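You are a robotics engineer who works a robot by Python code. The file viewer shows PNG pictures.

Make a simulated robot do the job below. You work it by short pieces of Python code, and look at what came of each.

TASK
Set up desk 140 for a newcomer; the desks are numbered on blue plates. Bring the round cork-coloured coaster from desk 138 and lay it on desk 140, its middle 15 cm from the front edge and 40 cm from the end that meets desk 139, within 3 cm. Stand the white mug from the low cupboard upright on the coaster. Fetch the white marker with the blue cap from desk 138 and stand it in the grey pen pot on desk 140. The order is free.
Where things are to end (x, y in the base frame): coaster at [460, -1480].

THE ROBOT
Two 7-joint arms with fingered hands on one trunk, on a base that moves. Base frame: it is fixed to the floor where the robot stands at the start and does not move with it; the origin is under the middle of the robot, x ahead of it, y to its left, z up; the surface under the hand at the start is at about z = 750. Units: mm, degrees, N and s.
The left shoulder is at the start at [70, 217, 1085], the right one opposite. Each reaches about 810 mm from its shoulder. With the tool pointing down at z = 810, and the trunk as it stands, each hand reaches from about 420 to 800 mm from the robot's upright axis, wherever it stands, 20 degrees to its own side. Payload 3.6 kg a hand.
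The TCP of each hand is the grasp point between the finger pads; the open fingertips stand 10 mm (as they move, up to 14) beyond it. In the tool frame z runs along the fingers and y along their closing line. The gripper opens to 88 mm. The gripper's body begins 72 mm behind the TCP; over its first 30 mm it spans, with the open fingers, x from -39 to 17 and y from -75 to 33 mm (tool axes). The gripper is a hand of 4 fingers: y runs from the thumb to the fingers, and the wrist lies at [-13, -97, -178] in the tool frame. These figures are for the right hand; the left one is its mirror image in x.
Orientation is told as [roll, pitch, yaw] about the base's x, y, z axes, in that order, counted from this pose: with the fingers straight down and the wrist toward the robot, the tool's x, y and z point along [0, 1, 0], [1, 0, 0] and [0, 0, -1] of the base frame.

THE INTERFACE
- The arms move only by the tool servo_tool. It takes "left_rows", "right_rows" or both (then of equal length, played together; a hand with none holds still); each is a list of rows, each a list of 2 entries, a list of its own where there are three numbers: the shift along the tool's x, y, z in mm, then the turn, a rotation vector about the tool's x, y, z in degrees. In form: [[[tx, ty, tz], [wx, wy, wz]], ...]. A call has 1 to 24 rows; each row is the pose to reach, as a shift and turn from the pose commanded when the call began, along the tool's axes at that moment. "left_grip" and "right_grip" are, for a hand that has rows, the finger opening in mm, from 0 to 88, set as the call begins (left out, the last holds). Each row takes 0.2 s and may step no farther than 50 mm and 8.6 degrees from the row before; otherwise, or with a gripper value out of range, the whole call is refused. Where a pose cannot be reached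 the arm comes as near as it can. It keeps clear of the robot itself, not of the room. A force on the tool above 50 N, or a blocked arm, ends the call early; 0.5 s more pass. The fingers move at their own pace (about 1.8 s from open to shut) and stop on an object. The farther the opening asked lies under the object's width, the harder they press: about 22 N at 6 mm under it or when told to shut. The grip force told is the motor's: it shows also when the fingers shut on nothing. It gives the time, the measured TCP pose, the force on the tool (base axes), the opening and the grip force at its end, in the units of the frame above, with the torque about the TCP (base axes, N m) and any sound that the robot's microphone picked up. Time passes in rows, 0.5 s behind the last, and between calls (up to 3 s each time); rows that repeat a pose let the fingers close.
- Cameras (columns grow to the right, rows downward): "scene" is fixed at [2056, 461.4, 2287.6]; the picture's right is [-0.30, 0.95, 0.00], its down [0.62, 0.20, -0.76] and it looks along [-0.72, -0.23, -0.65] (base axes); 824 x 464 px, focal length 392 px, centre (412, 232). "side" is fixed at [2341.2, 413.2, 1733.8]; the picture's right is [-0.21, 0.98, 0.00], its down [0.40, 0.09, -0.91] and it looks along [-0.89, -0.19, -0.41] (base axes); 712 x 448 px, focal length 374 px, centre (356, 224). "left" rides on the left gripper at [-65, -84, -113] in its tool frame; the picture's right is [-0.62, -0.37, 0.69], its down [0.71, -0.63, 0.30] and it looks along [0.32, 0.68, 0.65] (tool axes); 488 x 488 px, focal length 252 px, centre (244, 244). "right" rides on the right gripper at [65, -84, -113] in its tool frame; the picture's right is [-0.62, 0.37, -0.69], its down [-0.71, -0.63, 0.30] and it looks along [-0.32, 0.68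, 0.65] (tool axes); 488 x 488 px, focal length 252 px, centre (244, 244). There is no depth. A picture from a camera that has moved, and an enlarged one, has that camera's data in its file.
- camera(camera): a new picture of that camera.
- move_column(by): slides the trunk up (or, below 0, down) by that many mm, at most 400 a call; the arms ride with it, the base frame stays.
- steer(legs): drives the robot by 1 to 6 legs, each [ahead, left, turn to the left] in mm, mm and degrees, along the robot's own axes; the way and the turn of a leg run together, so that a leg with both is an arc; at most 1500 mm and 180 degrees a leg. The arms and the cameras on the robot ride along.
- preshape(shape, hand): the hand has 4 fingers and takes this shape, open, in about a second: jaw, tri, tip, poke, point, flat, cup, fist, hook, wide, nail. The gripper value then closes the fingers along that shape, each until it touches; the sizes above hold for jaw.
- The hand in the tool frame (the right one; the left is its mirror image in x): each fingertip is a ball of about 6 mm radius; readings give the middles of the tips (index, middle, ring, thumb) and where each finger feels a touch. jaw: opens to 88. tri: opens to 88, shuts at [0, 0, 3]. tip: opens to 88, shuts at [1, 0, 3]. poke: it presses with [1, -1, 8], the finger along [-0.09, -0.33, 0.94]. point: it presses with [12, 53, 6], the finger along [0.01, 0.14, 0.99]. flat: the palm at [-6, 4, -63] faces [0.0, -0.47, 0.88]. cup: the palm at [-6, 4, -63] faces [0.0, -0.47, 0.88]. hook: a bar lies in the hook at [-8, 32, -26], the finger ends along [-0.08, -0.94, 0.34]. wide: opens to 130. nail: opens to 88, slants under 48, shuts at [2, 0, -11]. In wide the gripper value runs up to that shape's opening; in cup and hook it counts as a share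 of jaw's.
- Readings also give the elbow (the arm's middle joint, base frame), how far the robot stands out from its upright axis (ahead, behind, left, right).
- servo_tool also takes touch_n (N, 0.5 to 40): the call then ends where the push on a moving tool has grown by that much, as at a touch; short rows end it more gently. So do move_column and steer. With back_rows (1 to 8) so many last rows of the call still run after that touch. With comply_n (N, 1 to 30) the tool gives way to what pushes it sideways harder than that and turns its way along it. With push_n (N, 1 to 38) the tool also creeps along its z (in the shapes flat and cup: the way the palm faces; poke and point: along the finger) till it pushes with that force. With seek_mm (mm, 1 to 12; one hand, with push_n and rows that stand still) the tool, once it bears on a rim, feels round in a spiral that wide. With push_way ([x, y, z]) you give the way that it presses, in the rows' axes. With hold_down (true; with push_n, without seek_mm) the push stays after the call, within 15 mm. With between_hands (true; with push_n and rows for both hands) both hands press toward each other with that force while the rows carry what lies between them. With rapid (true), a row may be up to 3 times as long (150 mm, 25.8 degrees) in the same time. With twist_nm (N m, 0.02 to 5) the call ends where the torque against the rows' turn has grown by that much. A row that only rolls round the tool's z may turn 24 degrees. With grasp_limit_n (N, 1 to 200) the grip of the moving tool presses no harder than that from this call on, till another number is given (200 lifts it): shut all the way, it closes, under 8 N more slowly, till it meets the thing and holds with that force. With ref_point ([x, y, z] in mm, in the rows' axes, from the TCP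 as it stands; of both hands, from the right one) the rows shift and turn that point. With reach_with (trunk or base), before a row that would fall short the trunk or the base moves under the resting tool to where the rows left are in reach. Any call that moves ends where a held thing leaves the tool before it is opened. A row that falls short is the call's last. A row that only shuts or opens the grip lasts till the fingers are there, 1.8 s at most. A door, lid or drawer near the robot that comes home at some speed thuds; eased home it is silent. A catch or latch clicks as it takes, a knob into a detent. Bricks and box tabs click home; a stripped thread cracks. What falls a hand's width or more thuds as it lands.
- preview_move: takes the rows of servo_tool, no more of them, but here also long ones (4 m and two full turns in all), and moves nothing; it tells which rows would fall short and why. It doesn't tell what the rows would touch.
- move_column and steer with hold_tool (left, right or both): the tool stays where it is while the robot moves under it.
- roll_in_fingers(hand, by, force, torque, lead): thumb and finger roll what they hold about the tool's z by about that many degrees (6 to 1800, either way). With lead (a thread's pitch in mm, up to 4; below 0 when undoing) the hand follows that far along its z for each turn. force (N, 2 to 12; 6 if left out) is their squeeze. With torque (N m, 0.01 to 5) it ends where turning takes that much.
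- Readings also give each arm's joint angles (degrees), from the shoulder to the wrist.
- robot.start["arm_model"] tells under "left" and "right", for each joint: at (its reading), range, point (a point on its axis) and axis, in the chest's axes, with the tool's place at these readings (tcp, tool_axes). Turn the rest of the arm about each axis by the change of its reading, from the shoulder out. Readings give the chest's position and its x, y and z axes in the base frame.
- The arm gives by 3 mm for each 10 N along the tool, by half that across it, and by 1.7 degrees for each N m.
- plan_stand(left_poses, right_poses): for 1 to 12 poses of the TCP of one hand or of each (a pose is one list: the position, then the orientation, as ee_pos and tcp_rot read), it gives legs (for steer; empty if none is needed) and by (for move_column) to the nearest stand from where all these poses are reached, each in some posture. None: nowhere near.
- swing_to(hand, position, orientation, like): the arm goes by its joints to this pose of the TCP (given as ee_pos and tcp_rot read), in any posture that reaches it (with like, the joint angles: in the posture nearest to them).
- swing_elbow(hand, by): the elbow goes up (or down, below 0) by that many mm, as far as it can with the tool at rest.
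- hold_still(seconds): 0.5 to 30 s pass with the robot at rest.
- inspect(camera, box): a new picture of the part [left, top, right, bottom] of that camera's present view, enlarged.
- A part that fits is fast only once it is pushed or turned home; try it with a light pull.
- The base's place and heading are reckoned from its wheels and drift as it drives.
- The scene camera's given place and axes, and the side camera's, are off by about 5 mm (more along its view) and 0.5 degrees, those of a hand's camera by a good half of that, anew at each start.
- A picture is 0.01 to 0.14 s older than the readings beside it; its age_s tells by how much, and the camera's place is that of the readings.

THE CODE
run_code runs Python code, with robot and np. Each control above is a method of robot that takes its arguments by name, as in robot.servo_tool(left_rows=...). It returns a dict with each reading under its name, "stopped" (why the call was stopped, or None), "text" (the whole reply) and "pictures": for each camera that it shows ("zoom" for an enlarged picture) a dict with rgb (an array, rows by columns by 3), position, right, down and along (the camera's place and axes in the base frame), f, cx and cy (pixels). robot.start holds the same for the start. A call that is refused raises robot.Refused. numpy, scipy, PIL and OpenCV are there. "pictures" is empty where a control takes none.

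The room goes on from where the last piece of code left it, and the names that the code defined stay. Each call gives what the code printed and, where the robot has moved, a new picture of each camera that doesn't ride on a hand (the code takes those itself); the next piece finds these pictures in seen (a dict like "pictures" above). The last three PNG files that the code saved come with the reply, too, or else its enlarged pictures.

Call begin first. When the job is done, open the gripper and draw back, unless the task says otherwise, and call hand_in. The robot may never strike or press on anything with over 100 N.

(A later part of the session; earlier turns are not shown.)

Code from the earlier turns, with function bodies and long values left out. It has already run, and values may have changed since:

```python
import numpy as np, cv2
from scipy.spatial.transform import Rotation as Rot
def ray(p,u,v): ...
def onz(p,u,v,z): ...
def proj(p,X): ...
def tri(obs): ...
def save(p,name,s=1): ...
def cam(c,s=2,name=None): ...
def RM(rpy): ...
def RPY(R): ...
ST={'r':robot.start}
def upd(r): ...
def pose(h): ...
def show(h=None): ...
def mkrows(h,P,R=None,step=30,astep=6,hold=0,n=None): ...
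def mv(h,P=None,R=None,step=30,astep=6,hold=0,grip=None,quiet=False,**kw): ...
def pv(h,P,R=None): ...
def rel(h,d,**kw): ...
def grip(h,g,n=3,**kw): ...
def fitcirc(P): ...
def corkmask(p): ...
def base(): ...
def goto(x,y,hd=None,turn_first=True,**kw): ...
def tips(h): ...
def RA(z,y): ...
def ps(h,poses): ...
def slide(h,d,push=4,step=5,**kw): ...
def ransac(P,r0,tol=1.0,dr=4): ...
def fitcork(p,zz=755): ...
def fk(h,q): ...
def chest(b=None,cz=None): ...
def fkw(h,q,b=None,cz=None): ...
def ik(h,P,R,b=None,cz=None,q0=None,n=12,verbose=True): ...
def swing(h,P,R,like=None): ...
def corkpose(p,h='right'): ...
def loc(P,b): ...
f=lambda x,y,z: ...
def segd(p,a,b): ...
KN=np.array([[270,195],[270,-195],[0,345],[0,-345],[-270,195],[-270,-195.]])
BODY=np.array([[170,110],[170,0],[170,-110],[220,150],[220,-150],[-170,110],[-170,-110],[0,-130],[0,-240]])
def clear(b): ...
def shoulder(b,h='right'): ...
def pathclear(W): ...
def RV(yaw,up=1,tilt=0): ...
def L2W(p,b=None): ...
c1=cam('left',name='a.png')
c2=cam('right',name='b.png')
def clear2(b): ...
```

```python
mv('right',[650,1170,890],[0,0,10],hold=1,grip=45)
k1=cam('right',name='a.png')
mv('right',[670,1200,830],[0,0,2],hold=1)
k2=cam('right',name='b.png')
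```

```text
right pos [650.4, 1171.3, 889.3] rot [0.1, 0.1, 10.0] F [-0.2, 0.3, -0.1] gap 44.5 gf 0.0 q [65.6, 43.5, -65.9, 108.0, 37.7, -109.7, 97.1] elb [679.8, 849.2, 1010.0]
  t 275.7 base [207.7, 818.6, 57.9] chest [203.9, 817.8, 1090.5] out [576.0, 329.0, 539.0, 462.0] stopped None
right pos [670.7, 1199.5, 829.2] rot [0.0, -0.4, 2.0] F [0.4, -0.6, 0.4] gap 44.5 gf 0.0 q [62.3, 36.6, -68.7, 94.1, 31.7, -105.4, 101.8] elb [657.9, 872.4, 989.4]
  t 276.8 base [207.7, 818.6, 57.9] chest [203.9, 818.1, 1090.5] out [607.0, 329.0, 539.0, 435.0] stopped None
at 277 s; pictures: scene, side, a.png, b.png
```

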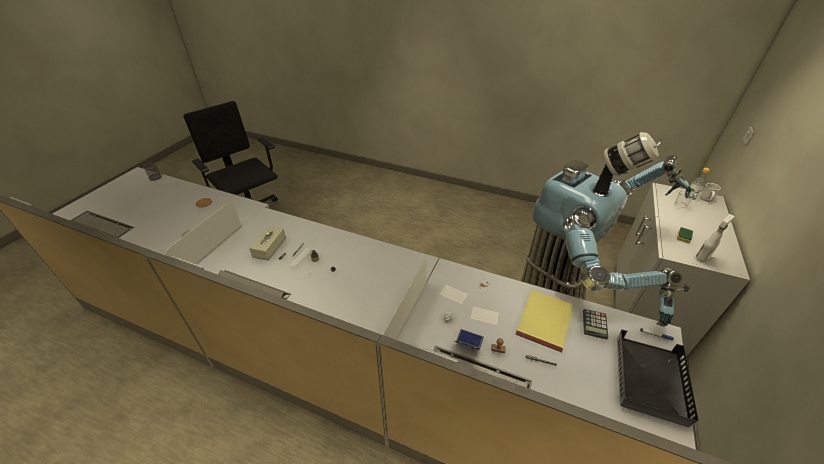

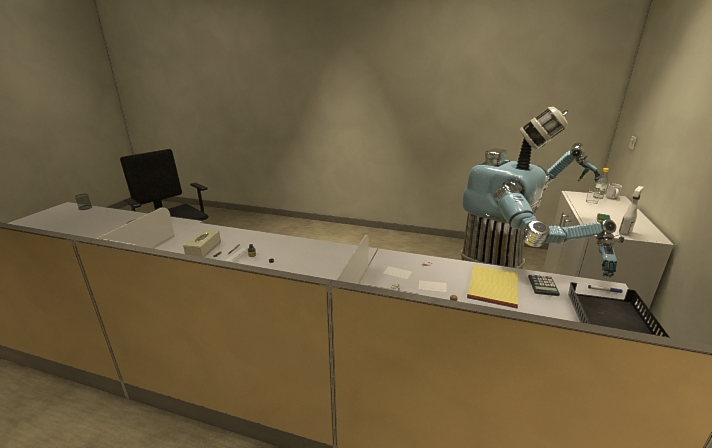

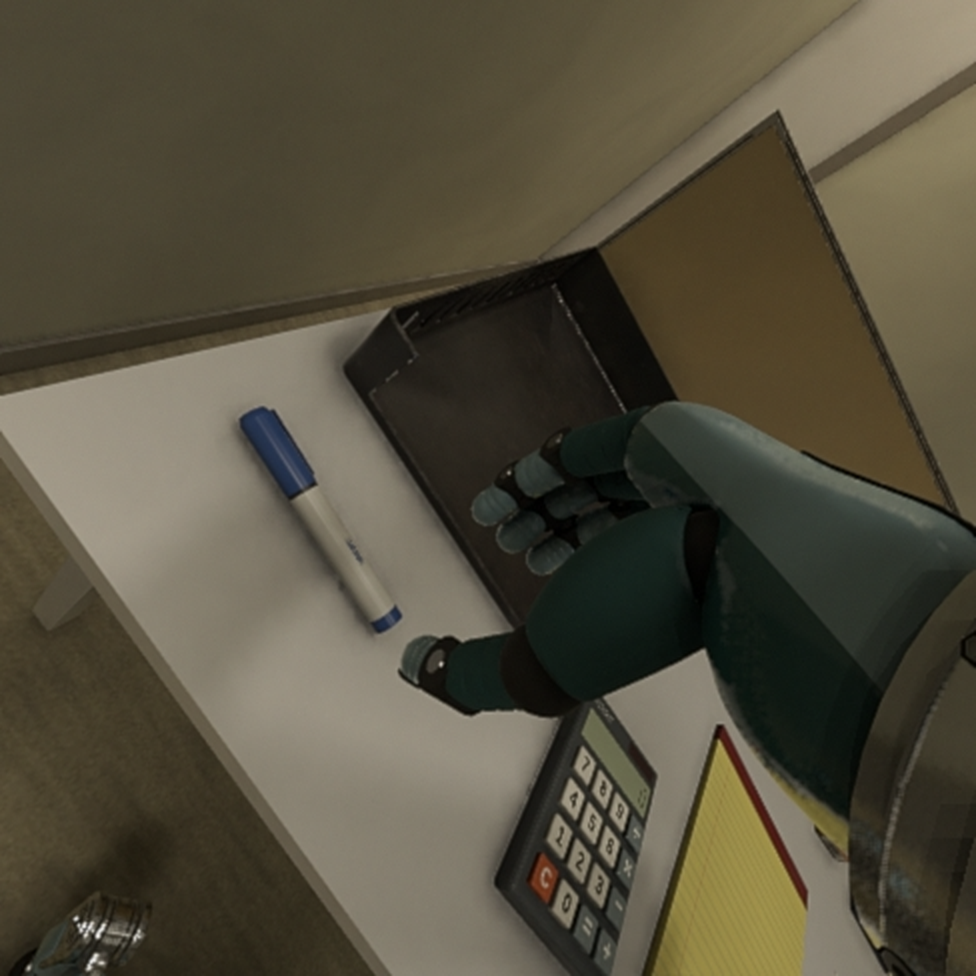

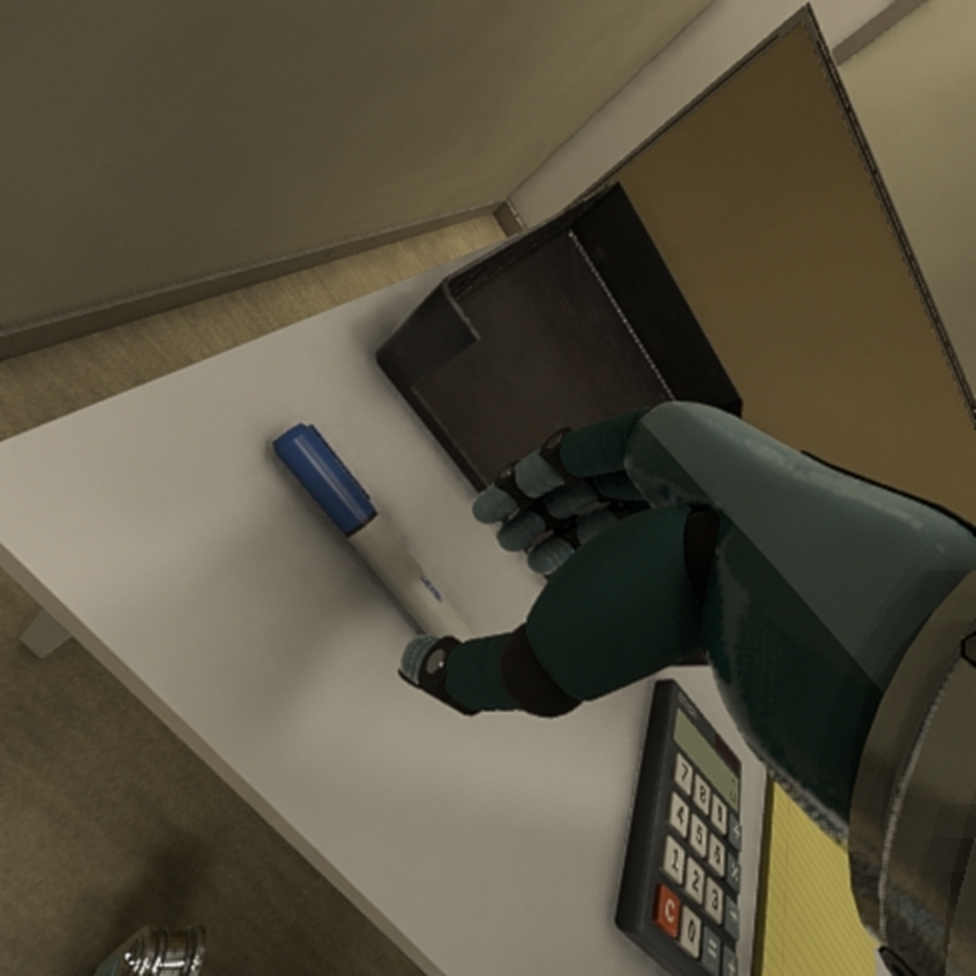

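```python
for nm,p,u,v in [('cap end',k1,254,417),('cap end',k2,289,437),('cap base',k1,301,490),('cap base',k2,360,524),('tail',k1,389,622)]:
    print(nm,onz(p,u/2,v/2,759))
print('dia',np.linalg.norm(onz(k1,324/2,556/2,759)-onz(k1,350/2,540/2,759)),np.linalg.norm(onz(k2,346/2,536/2,759)-onz(k2,376/2,513/2,759)))
print('tray',onz(k1,344/2,368/2,750),onz(k1,515/2,625/2,750),onz(k2,376/2,356/2,750),onz(k2,478/2,490/2,750),tri([(k1,392/2,310/2),(k2,446/2,280/2)]),tri([(k1,416/2,355/2),(k2,478/2,339/2)]))
z=robot.inspect(camera='right',box=[120,195,270,345])['pictures']['zoom'];save(z,'z1.png',1.8)
```

```text
cap end [ 708.9 1264.8  759. ]
cap end [ 706.8 1264.8  759. ]
cap base [ 704.7 1220.6  759. ]
cap base [ 702.7 1218.9  759. ]
tail [ 698.3 1134.1  759. ]
dia 18.35173990804313 19.178964858634135
tray [ 788.5 1269.3  750. ] [ 780.9 1057.6  750. ] [ 787.3 1269.4  750. ] [ 781.6 1177.7  750. ] (array([ 782.9, 1273.8,  815.1]), [array([ 0. , -0.1]), array([-0. ,  0.2])]) (array([ 780.7, 1246.4,  812.5]), [array([-0.2,  0.7]), array([ 0.2, -0.9])])
at 277 s; pictures: z1.png
```

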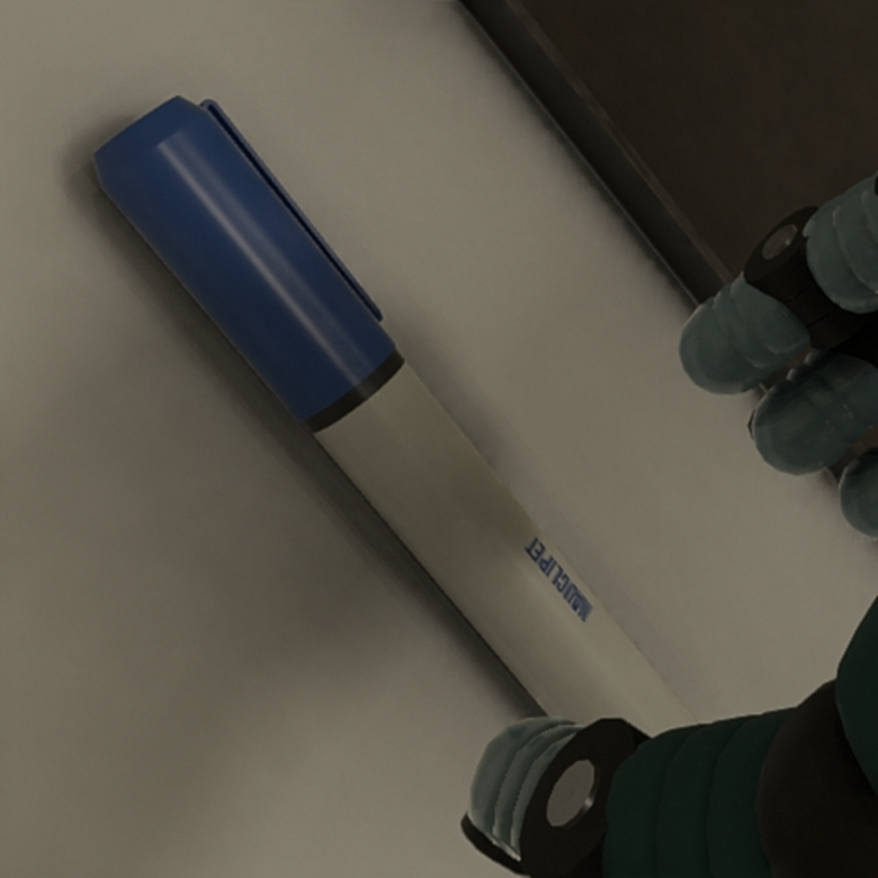

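```python
R=RM([0,0,-4.4]);G=np.array([704.3,1243,0])
pv('right',G+[0,0,760],R)
mv('right',G+[0,0,800],R,step=15,hold=1,grip=42)
k3=cam('right',name='a.png')
mv('right',G+[0,0,778],R,step=8,hold=2)
r=mv('right',G+[0,0,752],R,step=2,touch_n=2.5);tips('right')
k4=cam('right',name='b.png')
```

```text
every row is in reach
right fingertips at the last pose, as now bent (base frame): [[731.0, 1246.0, 758.0], [730.0, 1232.0, 758.0], [730.0, 1218.0, 761.0], [674.0, 1245.0, 759.0]]
right pos [703.9, 1241.7, 801.8] rot [0.1, 0.3, -4.6] F [-0.4, -0.1, 0.3] gap 42.1 gf 0.0 q [64.0, 26.4, -68.6, 72.3, 29.3, -99.3, 100.8] elb [634.4, 915.7, 986.9]
  t 278.4 base [207.7, 818.6, 57.9] chest [203.8, 818.3, 1090.5] out [658.0, 329.0, 539.0, 393.0] stopped None
right pos [704.9, 1243.8, 776.0] rot [-0.1, -0.1, -4.2] F [-0.2, -0.1, -0.3] gap 42.1 gf 0.1 q [62.8, 25.4, -70.7, 69.6, 28.6, -96.1, 101.8] elb [629.5, 914.3, 979.1]
  t 279.5 base [207.7, 818.6, 57.9] chest [204.3, 817.7, 1090.9] out [659.0, 329.0, 539.0, 387.0] stopped None
right pos [701.6, 1243.4, 759.7] rot [-0.1, -0.1, -4.2] F [-0.6, -0.3, -0.1] gap 42.2 gf 0.0 q [61.4, 24.5, -71.0, 68.1, 27.6, -94.4, 102.6] elb [625.6, 915.8, 971.6]
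  t 282.3 base [207.7, 818.6, 57.9] chest [204.3, 817.8, 1090.9] out [658.0, 329.0, 539.0, 383.0] stopped stopped in row 12 (right hand): the force on the tool changed by as much as was asked; the commanded pose now lies on the row's line, as far along as the tool got
[[5.2, 27.1, 2.6], [-8.8, 27.8, 3.0], [-22.8, 27.1, -0.3], [0.8, -28.4, 1.3]] None
at 282 s; pictures: scene, side, a.png, b.png
```

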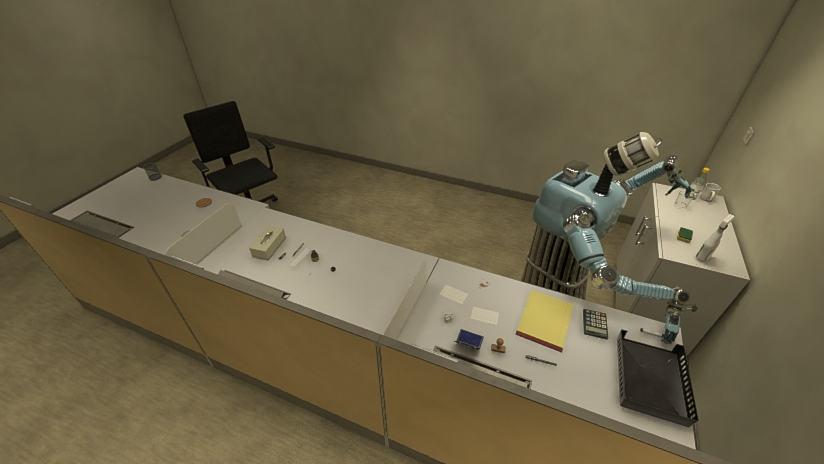

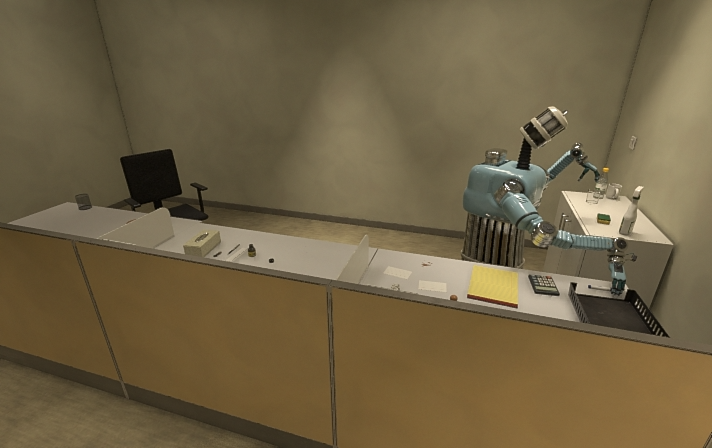

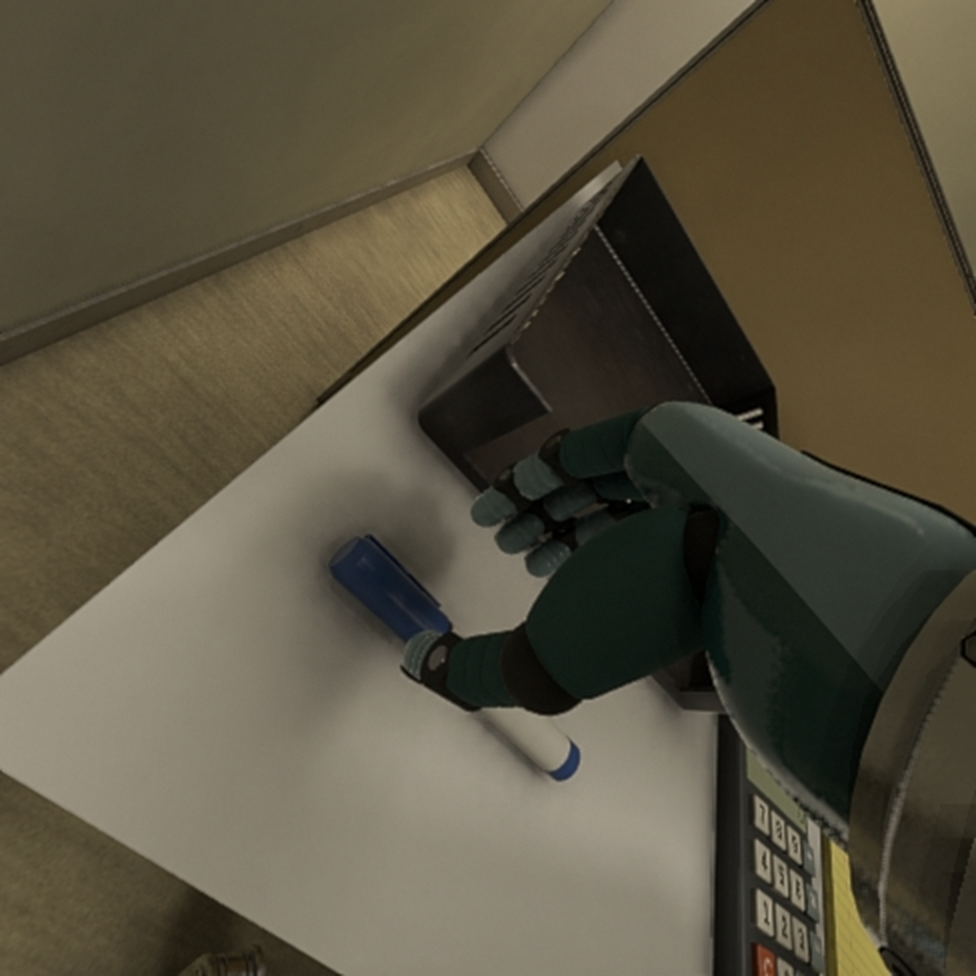

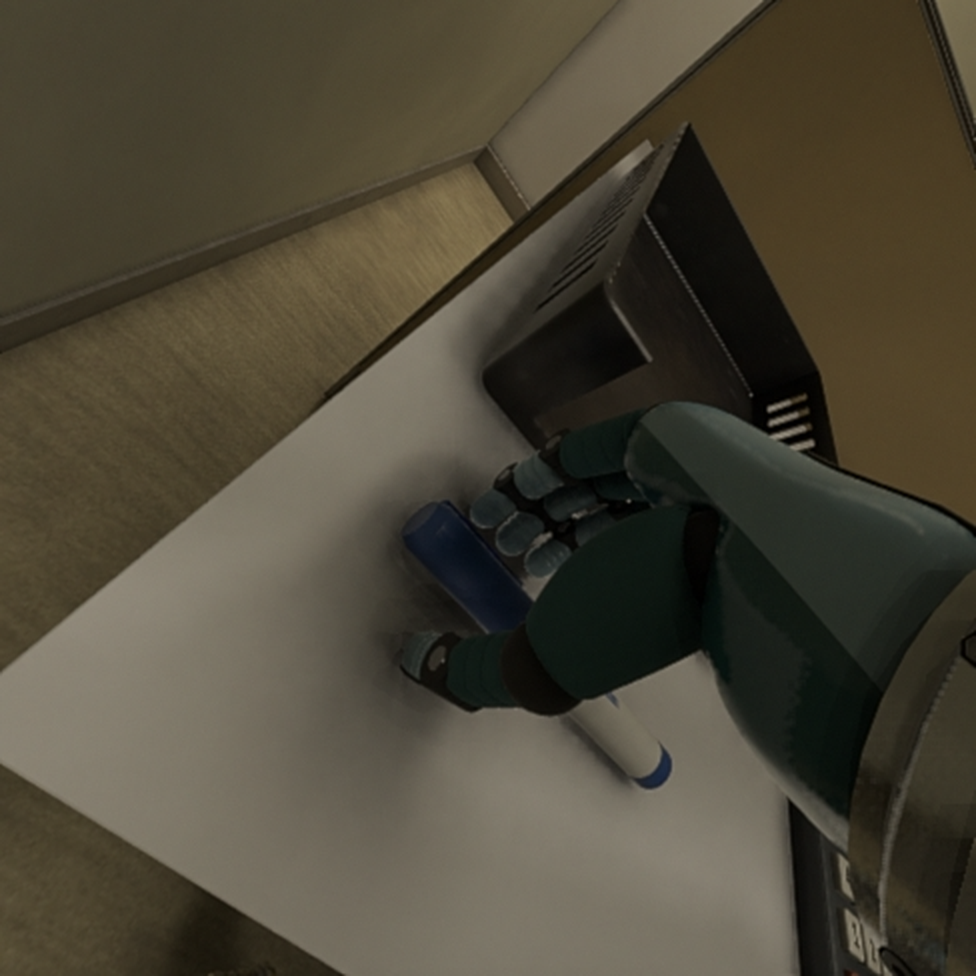

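```python
print(onz(k3,346/2,551/2,759),onz(k3,571/2,767/2,759),onz(k4,421/2,519/2,759),onz(k4,660/2,773/2,759))
mv('right',[705,1243.3,760.7],R,step=2,hold=2)
grip('right',26,n=3)
grip('right',0,n=6,grasp_limit_n=10);tips('right')
k5=cam('right',name='a.png')
rel('right',[0,0,25],step=4,hold=2);tips('right')
k6=cam('right',name='b.png')
z=robot.inspect(camera='side',box=[570,255,650,310])['pictures']['zoom'];save(z,'z1.png')
```

```text
[ 709.6 1265.7  759. ] [ 697.7 1127.7  759. ] [ 709.7 1265.9  759. ] [ 698.4 1126.3  759. ]
right pos [706.8, 1243.7, 760.9] rot [-0.1, -0.1, -4.7] F [-0.5, -0.5, 0.7] gap 42.2 gf 0.1 q [61.6, 24.4, -70.8, 67.3, 27.7, -94.3, 102.3] elb [626.1, 915.2, 973.9]
  t 283.2 base [207.7, 818.6, 57.9] chest [204.3, 817.7, 1090.9] out [660.0, 329.0, 539.0, 383.0] stopped None
right pos [706.6, 1243.7, 760.8] rot [-0.1, -0.1, -4.7] F [0.3, 0.0, 0.1] gap 26.3 gf 0.1 q [61.6, 24.4, -70.8, 67.4, 27.7, -94.3, 102.3] elb [626.1, 915.2, 973.9]
  t 284.7 base [207.7, 818.6, 57.9] chest [204.3, 817.7, 1090.9] out [659.0, 329.0, 539.0, 383.0] stopped None
right pos [706.6, 1243.8, 760.8] rot [-0.1, -0.1, -4.7] F [-0.3, -0.7, 0.3] gap 15.4 gf 9.9 q [61.6, 24.4, -70.8, 67.4, 27.7, -94.3, 102.3] elb [626.9, 918.0, 974.1]
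  t 286.9 base [207.7, 818.6, 57.9] chest [204.3, 817.7, 1090.9] out [659.0, 329.0, 539.0, 383.0] stopped None
[[5.7, 13.6, 2.1], [-9.6, 12.0, 3.0], [-23.2, 10.4, 0.4], [1.4, -12.8, 2.1]] [[5.6, 9.9, 1.4], [-9.3, 9.8, -0.5], [-22.9, 6.3, 1.4], [0.0, -9.4, 1.1]]
right pos [706.0, 1243.0, 785.8] rot [-0.1, -0.1, -4.7] F [0.1, 0.5, -0.5] gap 15.4 gf 9.8 q [63.0, 25.6, -69.5, 70.2, 28.3, -97.3, 101.3] elb [628.9, 913.0, 982.2]
  t 288.8 base [207.7, 818.6, 57.9] chest [204.3, 817.8, 1090.9] out [658.0, 329.0, 539.0, 389.0] stopped None
[[5.7, 13.6, 2.1], [-9.2, 13.1, 3.6], [-23.2, 10.4, 0.4], [0.3, -13.1, 2.3]] [[4.8, 9.6, 1.0], [-8.7, 7.9, -0.6], [-22.7, 5.7, 1.3], [-0.4, -9.1, 0.5]]
at 289 s; pictures: scene, side, a.png, b.png, z1.png
```

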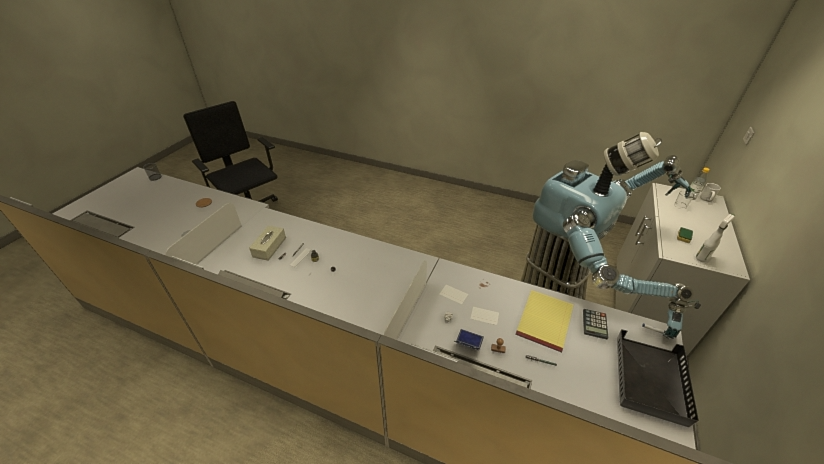

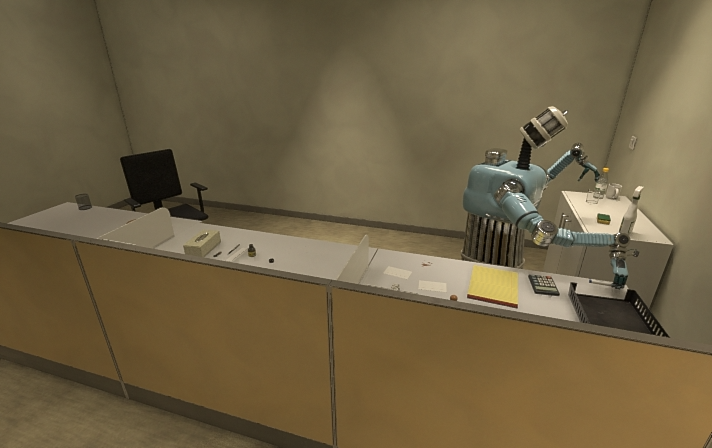

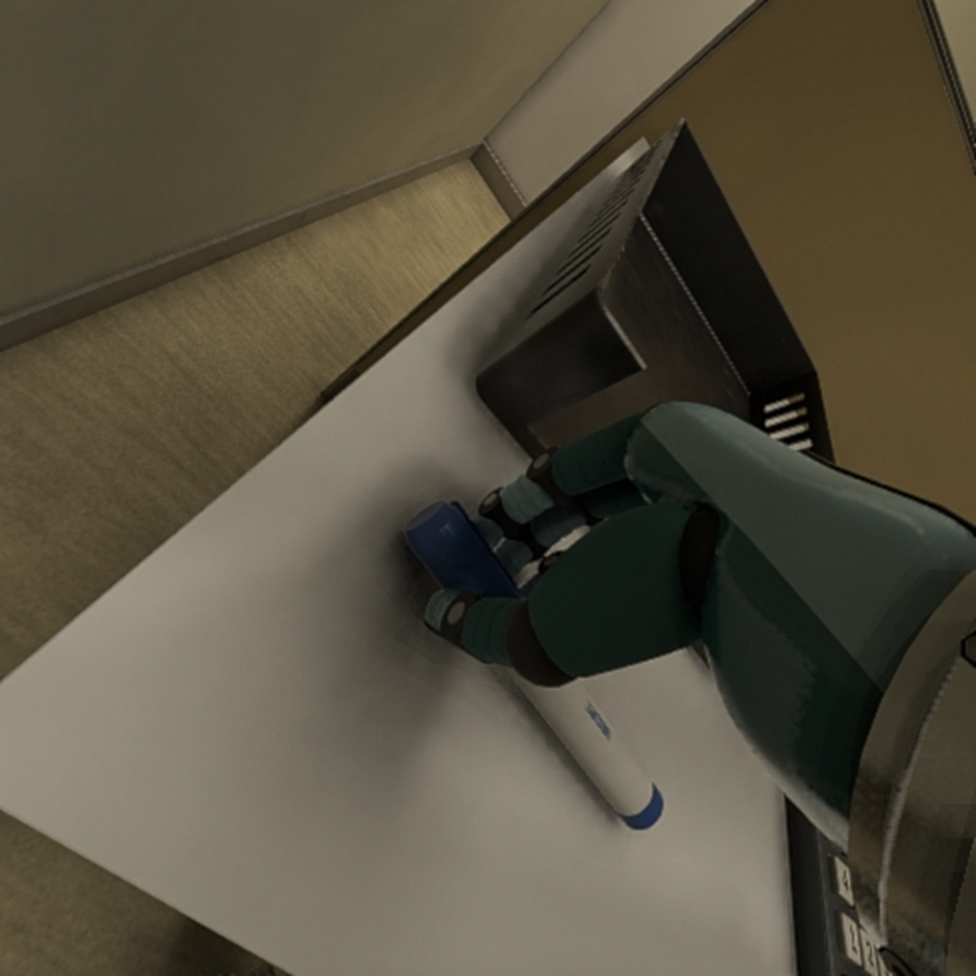

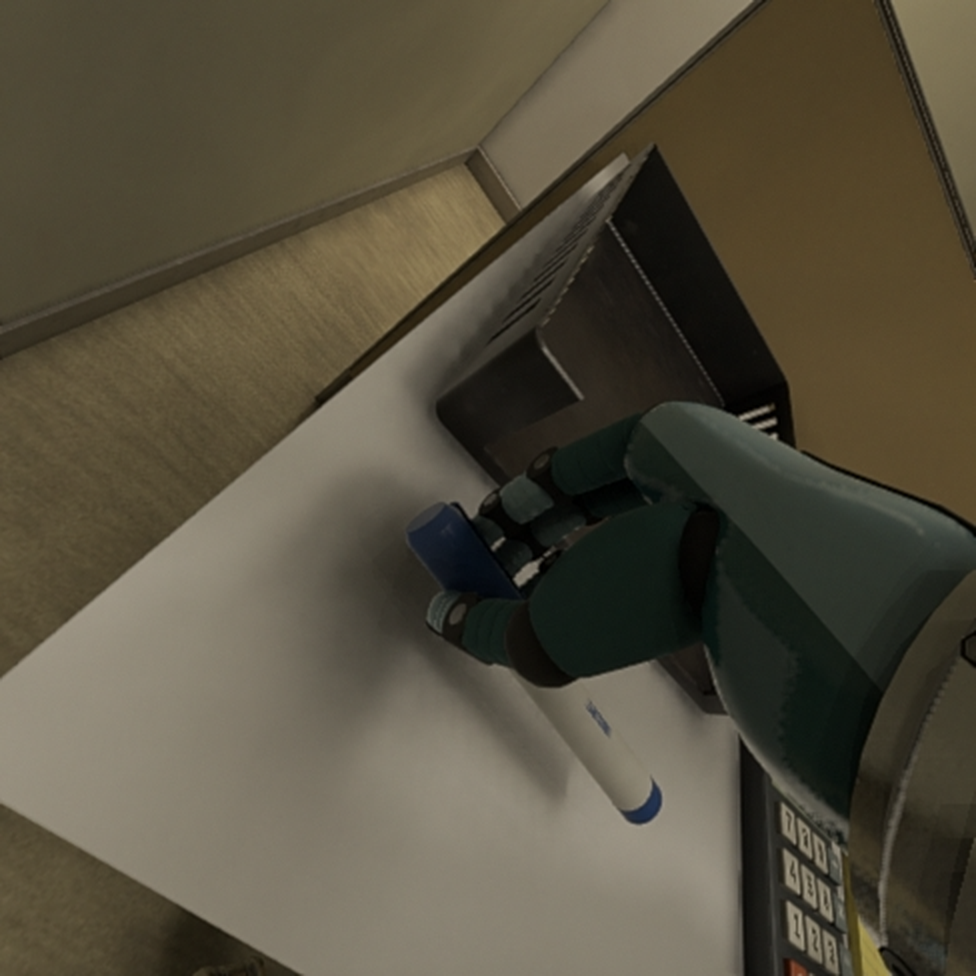

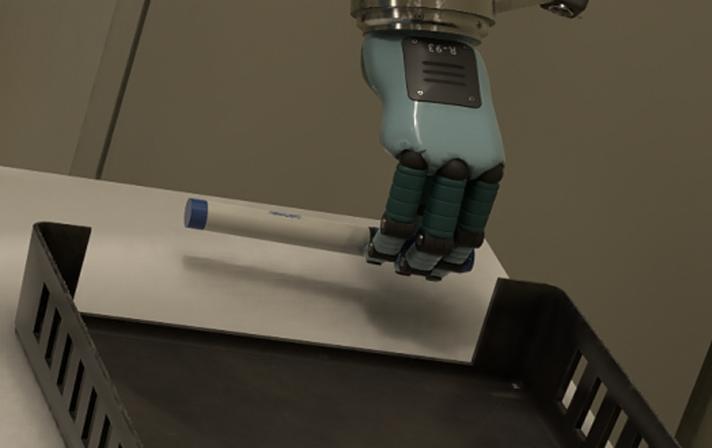

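```python
p0=np.array([706.6,1243.8,760.8]);Rc=RM([-0.1,-0.1,-4.7])
TAIL=Rc.T@(onz(k5,648/2,812/2,759)-p0);CAP=Rc.T@(onz(k5,423/2,520/2,759)-p0);print(TAIL,CAP,np.linalg.norm(TAIL-CAP))
mv('right',[690,1220,880],None,step=12)
mv('right',[640,1130,950],[0,0,45],step=20);tips('right')
goto(-250,450)
tips('right')
k6=cam('right',name='b.png')
```

```text
[-111.2  -12.1    2. ] [22.5  5.2  1.8] 134.8150897395077
right pos [691.9, 1218.4, 878.6] rot [-0.1, -0.1, -4.7] F [0.1, -1.2, 0.0] gap 15.4 gf 9.9 q [67.6, 31.8, -65.1, 85.5, 32.7, -110.7, 100.2] elb [653.0, 901.3, 1010.2]
  t 291.0 base [207.7, 818.6, 57.9] chest [204.2, 818.5, 1093.0] out [628.0, 329.0, 539.0, 418.0] stopped None
right pos [638.3, 1131.9, 949.6] rot [0.3, 0.2, 44.9] F [-0.2, 0.6, -0.3] gap 15.4 gf 9.9 q [64.7, 61.3, -55.9, 124.9, 51.8, -92.9, 67.1] elb [698.5, 768.6, 1039.7]
  t 293.4 base [207.7, 818.6, 57.9] chest [203.9, 818.0, 1090.2] out [540.0, 329.0, 540.0, 522.0] stopped None
[[5.7, 13.6, 2.1], [-9.2, 13.1, 3.6], [-23.6, 11.2, 0.2], [-0.3, -12.7, 1.5]] [[5.5, 9.8, 0.6], [-9.0, 9.2, 0.2], [-23.0, 6.8, 0.8], [-1.5, -8.7, 0.9]]
left pos [-520.3, 934.3, 1045.7] rot [-0.2, 0.0, 94.3] F [0.1, 0.7, -0.1] gap 87.9 gf 0.1 q [-27.4, 52.0, 80.6, 136.1, 65.5, -115.6, 29.5] elb [-639.1, 690.6, 955.6]
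right pos [178.9, 766.6, 949.0] rot [0.3, 0.2, 45.4] F [-0.2, -0.4, -0.8] gap 13.9 gf 10.4 q [64.7, 61.3, -55.9, 124.9, 51.7, -92.8, 67.0] elb [241.0, 402.0, 1038.9]
  t 300.8 base [-252.1, 445.0, 58.8] chest [-253.1, 450.1, 1091.5] out [540.0, 314.0, 539.0, 523.0] stopped None
[[4.9, 11.7, 3.3], [-8.7, 11.9, 2.1], [-23.3, 9.6, 0.2], [0.0, -13.5, 2.2]] [[4.4, 9.7, 2.2], [-9.0, 8.0, 1.1], [-21.8, 6.4, 1.1], [-0.7, -9.8, 2.0]]
at 301 s; pictures: scene, side, b.png
```

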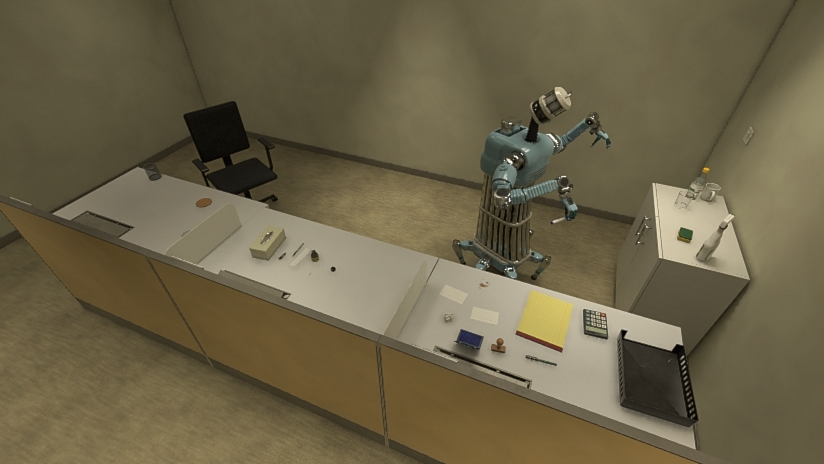

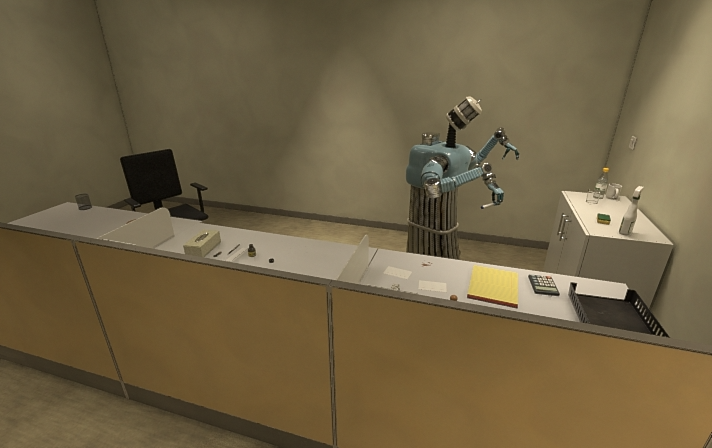

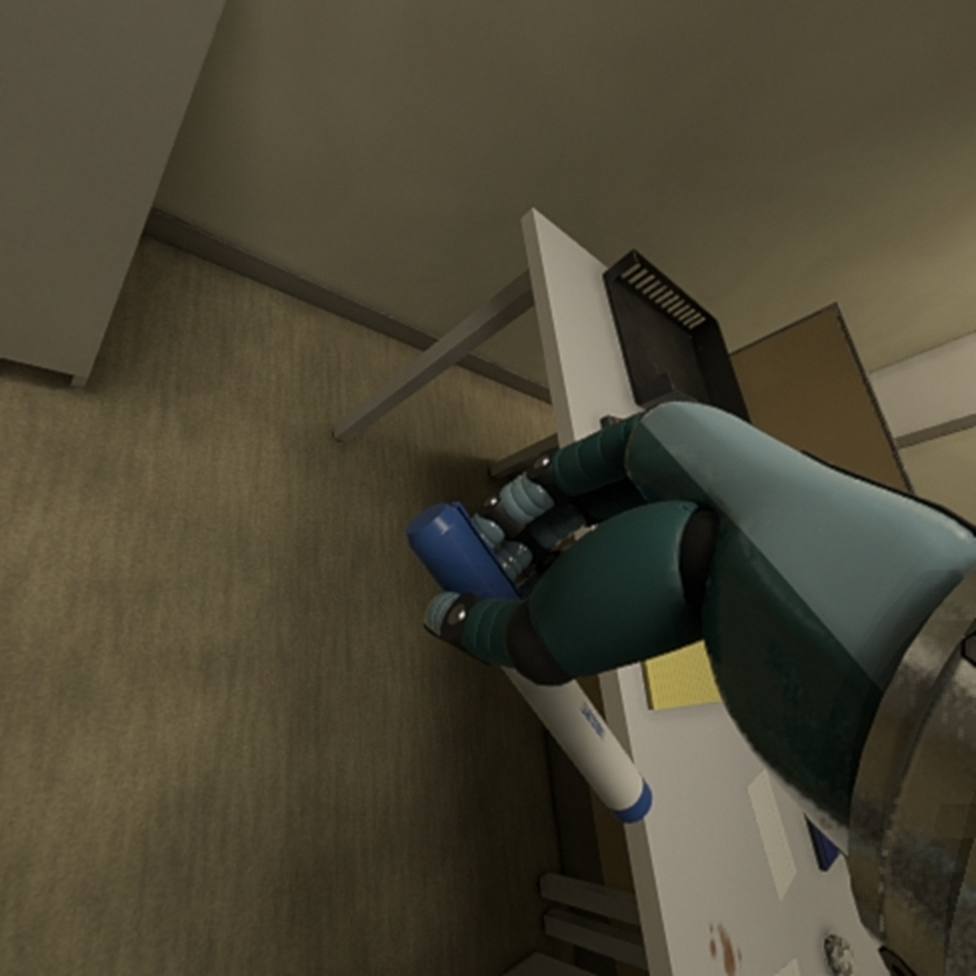

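```python
hd=base()[2]
for dy in [0,20,-20]:
    print(dy);P=L2W([520,-300,980]);ik('right',P,RV(hd+dy),q0=ST['r']['right_joint angles'],n=6);pv('right',P,RV(hd+dy))
```

```text
0
   q [ -8.  15.  -6. 133. 127.  60. -37.] margin 11 elbow [ 22. 354. 821.]
   q [ -5.  31. -12. 133. -48. -72. 153.] margin 11 elbow [ 91. 330. 850.]
   q [  0.  46. -20. 133. -42. -82. 163.] margin 9 elbow [149. 321. 893.]
   q [  72.   72.  -97.  133.  -18. -100. -166.] margin 6 elbow [ 242.  355. 1054.]
every row is in reach
right fingertips at the last pose, as now bent (base frame): [[286.0, 731.0, 986.0], [286.0, 731.0, 972.0], [283.0, 729.0, 958.0], [263.0, 743.0, 981.0]]
20
   q [-20.  55.   1. 136. 149.  54. -11.] margin 8 elbow [150. 256. 933.]
   q [  39.   88.  -66.  136.  -28.  -69. -162.] margin 8 elbow [ 222.  281. 1071.]
every row is in reach
right fingertips at the last pose, as now bent (base frame): [[286.0, 735.0, 986.0], [286.0, 735.0, 972.0], [284.0, 732.0, 958.0], [261.0, 739.0, 981.0]]
-20
   q [  2.   6. -15. 122. 106.  78. -34.] margin 22 elbow [  8. 420. 816.]
   q [  4.  11. -17. 122. -72. -82. 147.] margin 22 elbow [ 28. 414. 820.]
   q [ 10.  27. -26. 122. -61. -96. 154.] margin 18 elbow [103. 399. 847.]
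every row is in reach
right fingertips at the last pose, as now bent (base frame): [[284.0, 727.0, 986.0], [284.0, 727.0, 972.0], [280.0, 727.0, 958.0], [267.0, 746.0, 981.0]]
at 301 s; pictures: scene, side
```

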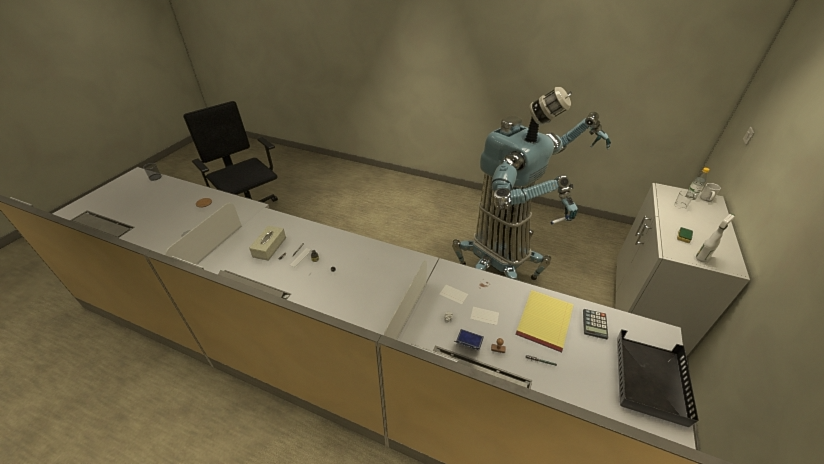

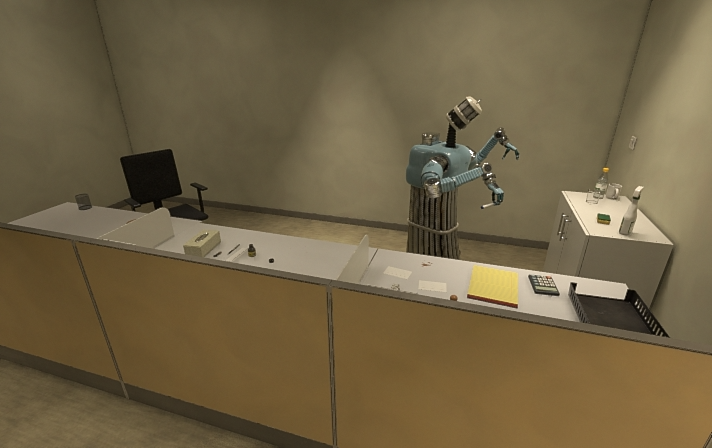

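```python
grip('right',0,n=2,grasp_limit_n=14);tips('right')
P=L2W([570,-380,1000]);qs=ik('right',P,RV(hd-20),q0=[5,20,0,110,110,65,-35],n=4)
swing('right',P,RV(hd-20),like=[5,20,0,110,110,65,-35]);tips('right')
k6=cam('right',name='b.png')
```

```text
right pos [178.9, 766.3, 949.6] rot [0.3, 0.2, 45.4] F [0.9, -0.3, 0.0] gap 12.5 gf 13.4 q [64.7, 61.3, -55.9, 124.9, 51.8, -92.8, 67.0] elb [241.0, 402.0, 1038.9]
  t 301.6 base [-252.1, 444.9, 58.8] chest [-253.2, 449.4, 1090.6] out [539.0, 314.0, 540.0, 522.0] stopped None
[[4.9, 11.7, 3.3], [-8.7, 11.9, 2.1], [-23.3, 9.6, 0.2], [-0.3, -13.3, 1.8]] [[5.1, 9.1, 1.7], [-9.0, 7.9, 2.0], [-21.8, 5.7, 0.0], [-0.8, -9.3, 2.7]]
   q [ 11.   9.  -2. 114. 117.  69. -38.] margin 30 elbow [ 47. 445. 828.]
   q [ 22.  46. -28. 114. -39. -95. 163.] margin 9 elbow [182. 385. 912.]
   q [ 119.   53. -143.  114. -164.  105.   34.] margin 0 elbow [ 236.  433. 1160.]
Traceback (most recent call last):
  File "code59", line 4, in <module>
    swing('right',P,RV(hd-20),like=[5,20,0,110,110,65,-35]);tips('right')
    ~~~~~^^^^^^^^^^^^^^^^^^^^^^^^^^^^^^^^^^^^^^^^^^^^^^^^^^
  File "code18", line 11, in swing
    r=upd(robot.swing_to(hand=h,position=list(map(float,P)),orientation=o,**kw));show(h);return r
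          ~~~~~~~~~~~~~~^^^^^^^^^^^^^^^^^^^^^^^^^^^^^^^^^^^^^^^^^^^^^^^^^^^^^^^
Refused: it found no way there; nothing moved
at 302 s; pictures: scene, side
```

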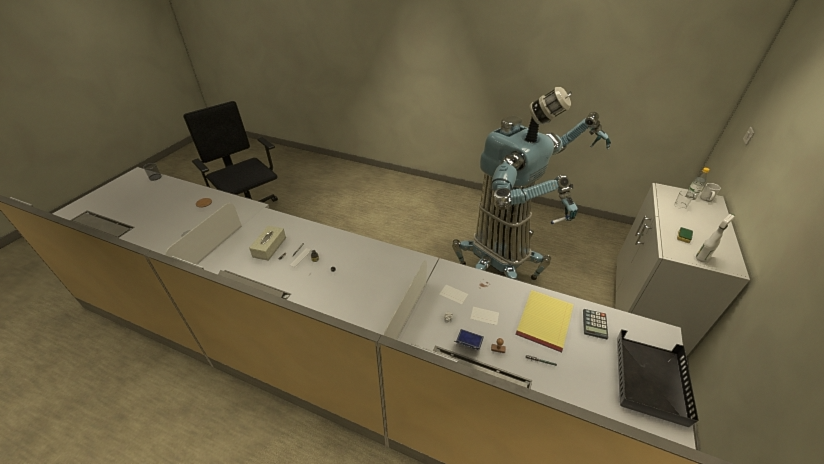

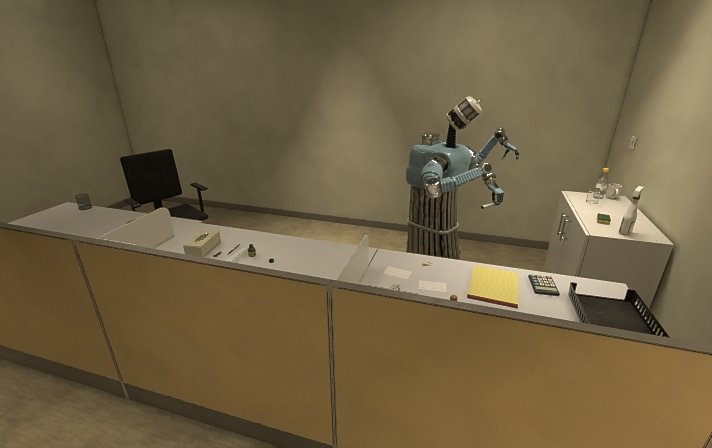

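```python
q0=np.array(ST['r']['right_joint angles']);q1=np.array([15,20,5,105,120,58,-38.])
for t in np.linspace(0,1,7):
    q=q0+(q1-q0)*t;p,R,pts=fk('right',q);print(q.round(),p,'tail',p+R@TAIL,'z',R[:,2].round(2).tolist())
```

```text
[ 65.  61. -56. 125.  52. -93.  67.] [ 495.7 -204.7 -141.1] tail [ 458.4 -310.1 -143.7] z [-0.0, 0.01, -1.0]
[ 56.  54. -46. 122.  63. -68.  50.] [ 509.9  -93.1 -108.3] tail [ 528.5 -195.5 -149.6] z [0.04, 0.36, -0.93]
[ 48.  48. -36. 118.  75. -43.  32.] [519.1 -29.1 -25.7] tail [577.4 -97.8 -92.2] z [0.13, 0.73, -0.67]
[ 40.  41. -25. 115.  86. -17.  14.] [543.7 -47.9  72.4] tail [621.8 -87.4   2.6] z [0.31, 0.93, -0.21]
[ 32.  34. -15. 112.  97.   8.  -3.] [ 584.7 -156.4  127.2] tail [ 663.4 -190.5   55.3] z [0.59, 0.76, 0.26]
[ 23.  27.  -5. 108. 109.  33. -20.] [ 614.4 -320.1   85.3] tail [ 668.4 -355.8   -6. ] z [0.88, 0.23, 0.41]
[ 15.  20.   5. 105. 120.  58. -38.] [ 588.8 -470.2  -61.6] tail [ 592.5 -481.9 -172.8] z [0.93, -0.35, 0.05]
at 302 s; pictures: none, as the robot has not moved
```

```python
def swingq(h,q):
    p,R,_=fkw(h,q);return swing(h,p,R,like=q)
for q in [[45,52,-33,108,78,-38,28],[25,36,-8,104,102,18,-10],[15,20,5,105,120,58,-38]]:
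    try: swingq('right',np.array(q,float));tips('right')
    except robot.Refused as e: print('refused',e);break
k6=cam('right',name='b.png')
```

```text
right pos [147.0, 893.9, 1038.9] rot [41.1, -29.2, 69.9] F [0.3, -0.4, -1.1] gap 12.6 gf 13.6 q [52.8, 57.3, -43.4, 107.6, 82.2, -32.1, 29.4] elb [233.2, 403.9, 1008.2]
  t 303.6 base [-252.1, 444.9, 58.8] chest [-253.2, 449.1, 1089.6] out [632.0, 314.0, 539.0, 518.0] stopped None
[[4.4, 12.6, 3.1], [-10.5, 12.4, 3.0], [-23.3, 9.6, 0.2], [-0.3, -13.3, 1.8]] [[4.7, 9.4, 2.1], [-9.4, 7.6, 2.6], [-21.8, 6.4, 0.0], [-0.4, -9.0, 1.9]]
refused it found no way there; nothing moved
at 304 s; pictures: scene, side, b.png
```

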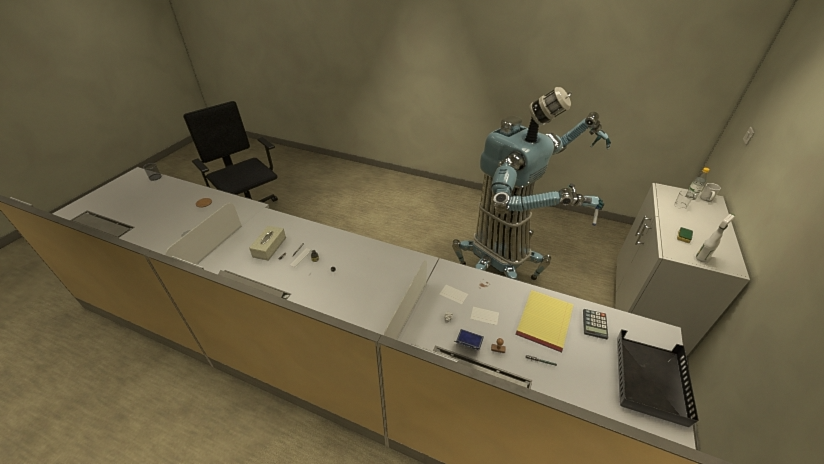

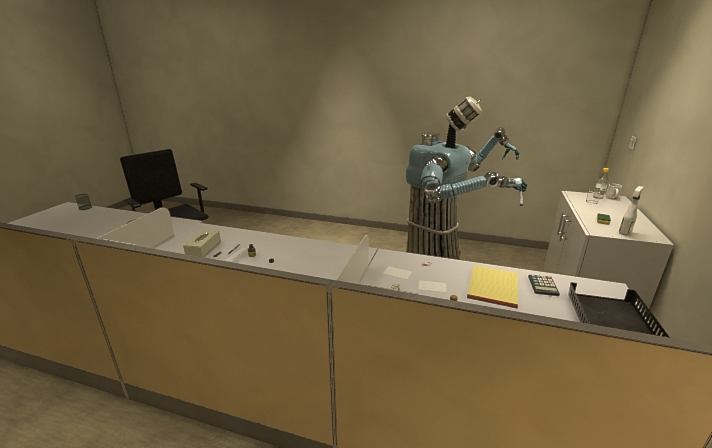

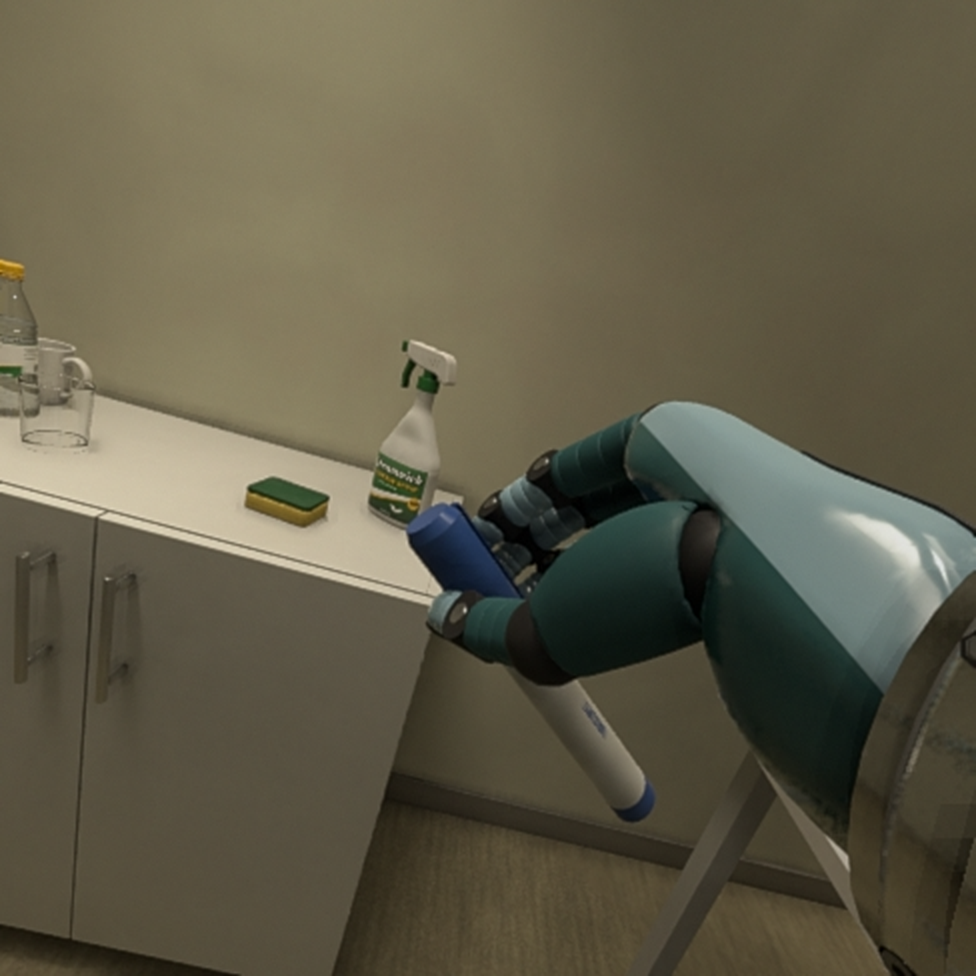

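```python
def qrows(h,q1,n):
    q0=np.array(ST['r'][h+'_joint angles']);p0,Rc,_=fkw(h,q0);rows=[]
    for t in np.linspace(0,1,n+1)[1:]:
        p,R,_=fkw(h,q0+(q1-q0)*t);rows.append([list(map(float,Rc.T@(p-p0))),list(map(float,Rot.from_matrix(Rc.T@R).as_rotvec(degrees=True)))])
    return rows
rows=qrows('right',np.array([20,25,0,105,115,52,-35.]),24)
print(robot.preview_move(right_rows=rows)['text'])
r=upd(robot.servo_tool(right_rows=rows));show('right');tips('right')
k6=cam('right',name='b.png')
```

```text
every row is in reach
right fingertips at the last pose, as now bent (base frame): [[438.0, 736.0, 1111.0], [443.0, 735.0, 1098.0], [445.0, 733.0, 1085.0], [423.0, 753.0, 1098.0]]
right pos [429.5, 739.1, 1101.2] rot [103.1, -20.2, -49.3] F [0.0, 0.3, -1.0] gap 12.6 gf 14.1 q [19.4, 30.2, -3.1, 105.5, 117.5, 56.2, -32.3] elb [141.2, 417.5, 873.4]
  t 308.9 base [-252.0, 445.0, 58.8] chest [-252.5, 448.6, 1091.5] out [619.0, 314.0, 540.0, 475.0] stopped None
[[4.4, 12.6, 3.1], [-10.5, 12.4, 3.0], [-23.3, 9.6, 0.2], [-0.3, -13.3, 1.8]] [[5.1, 9.2, 2.1], [-8.6, 8.1, 1.7], [-21.3, 7.1, 0.1], [-1.6, -8.8, 2.6]]
at 309 s; pictures: scene, side, b.png
```

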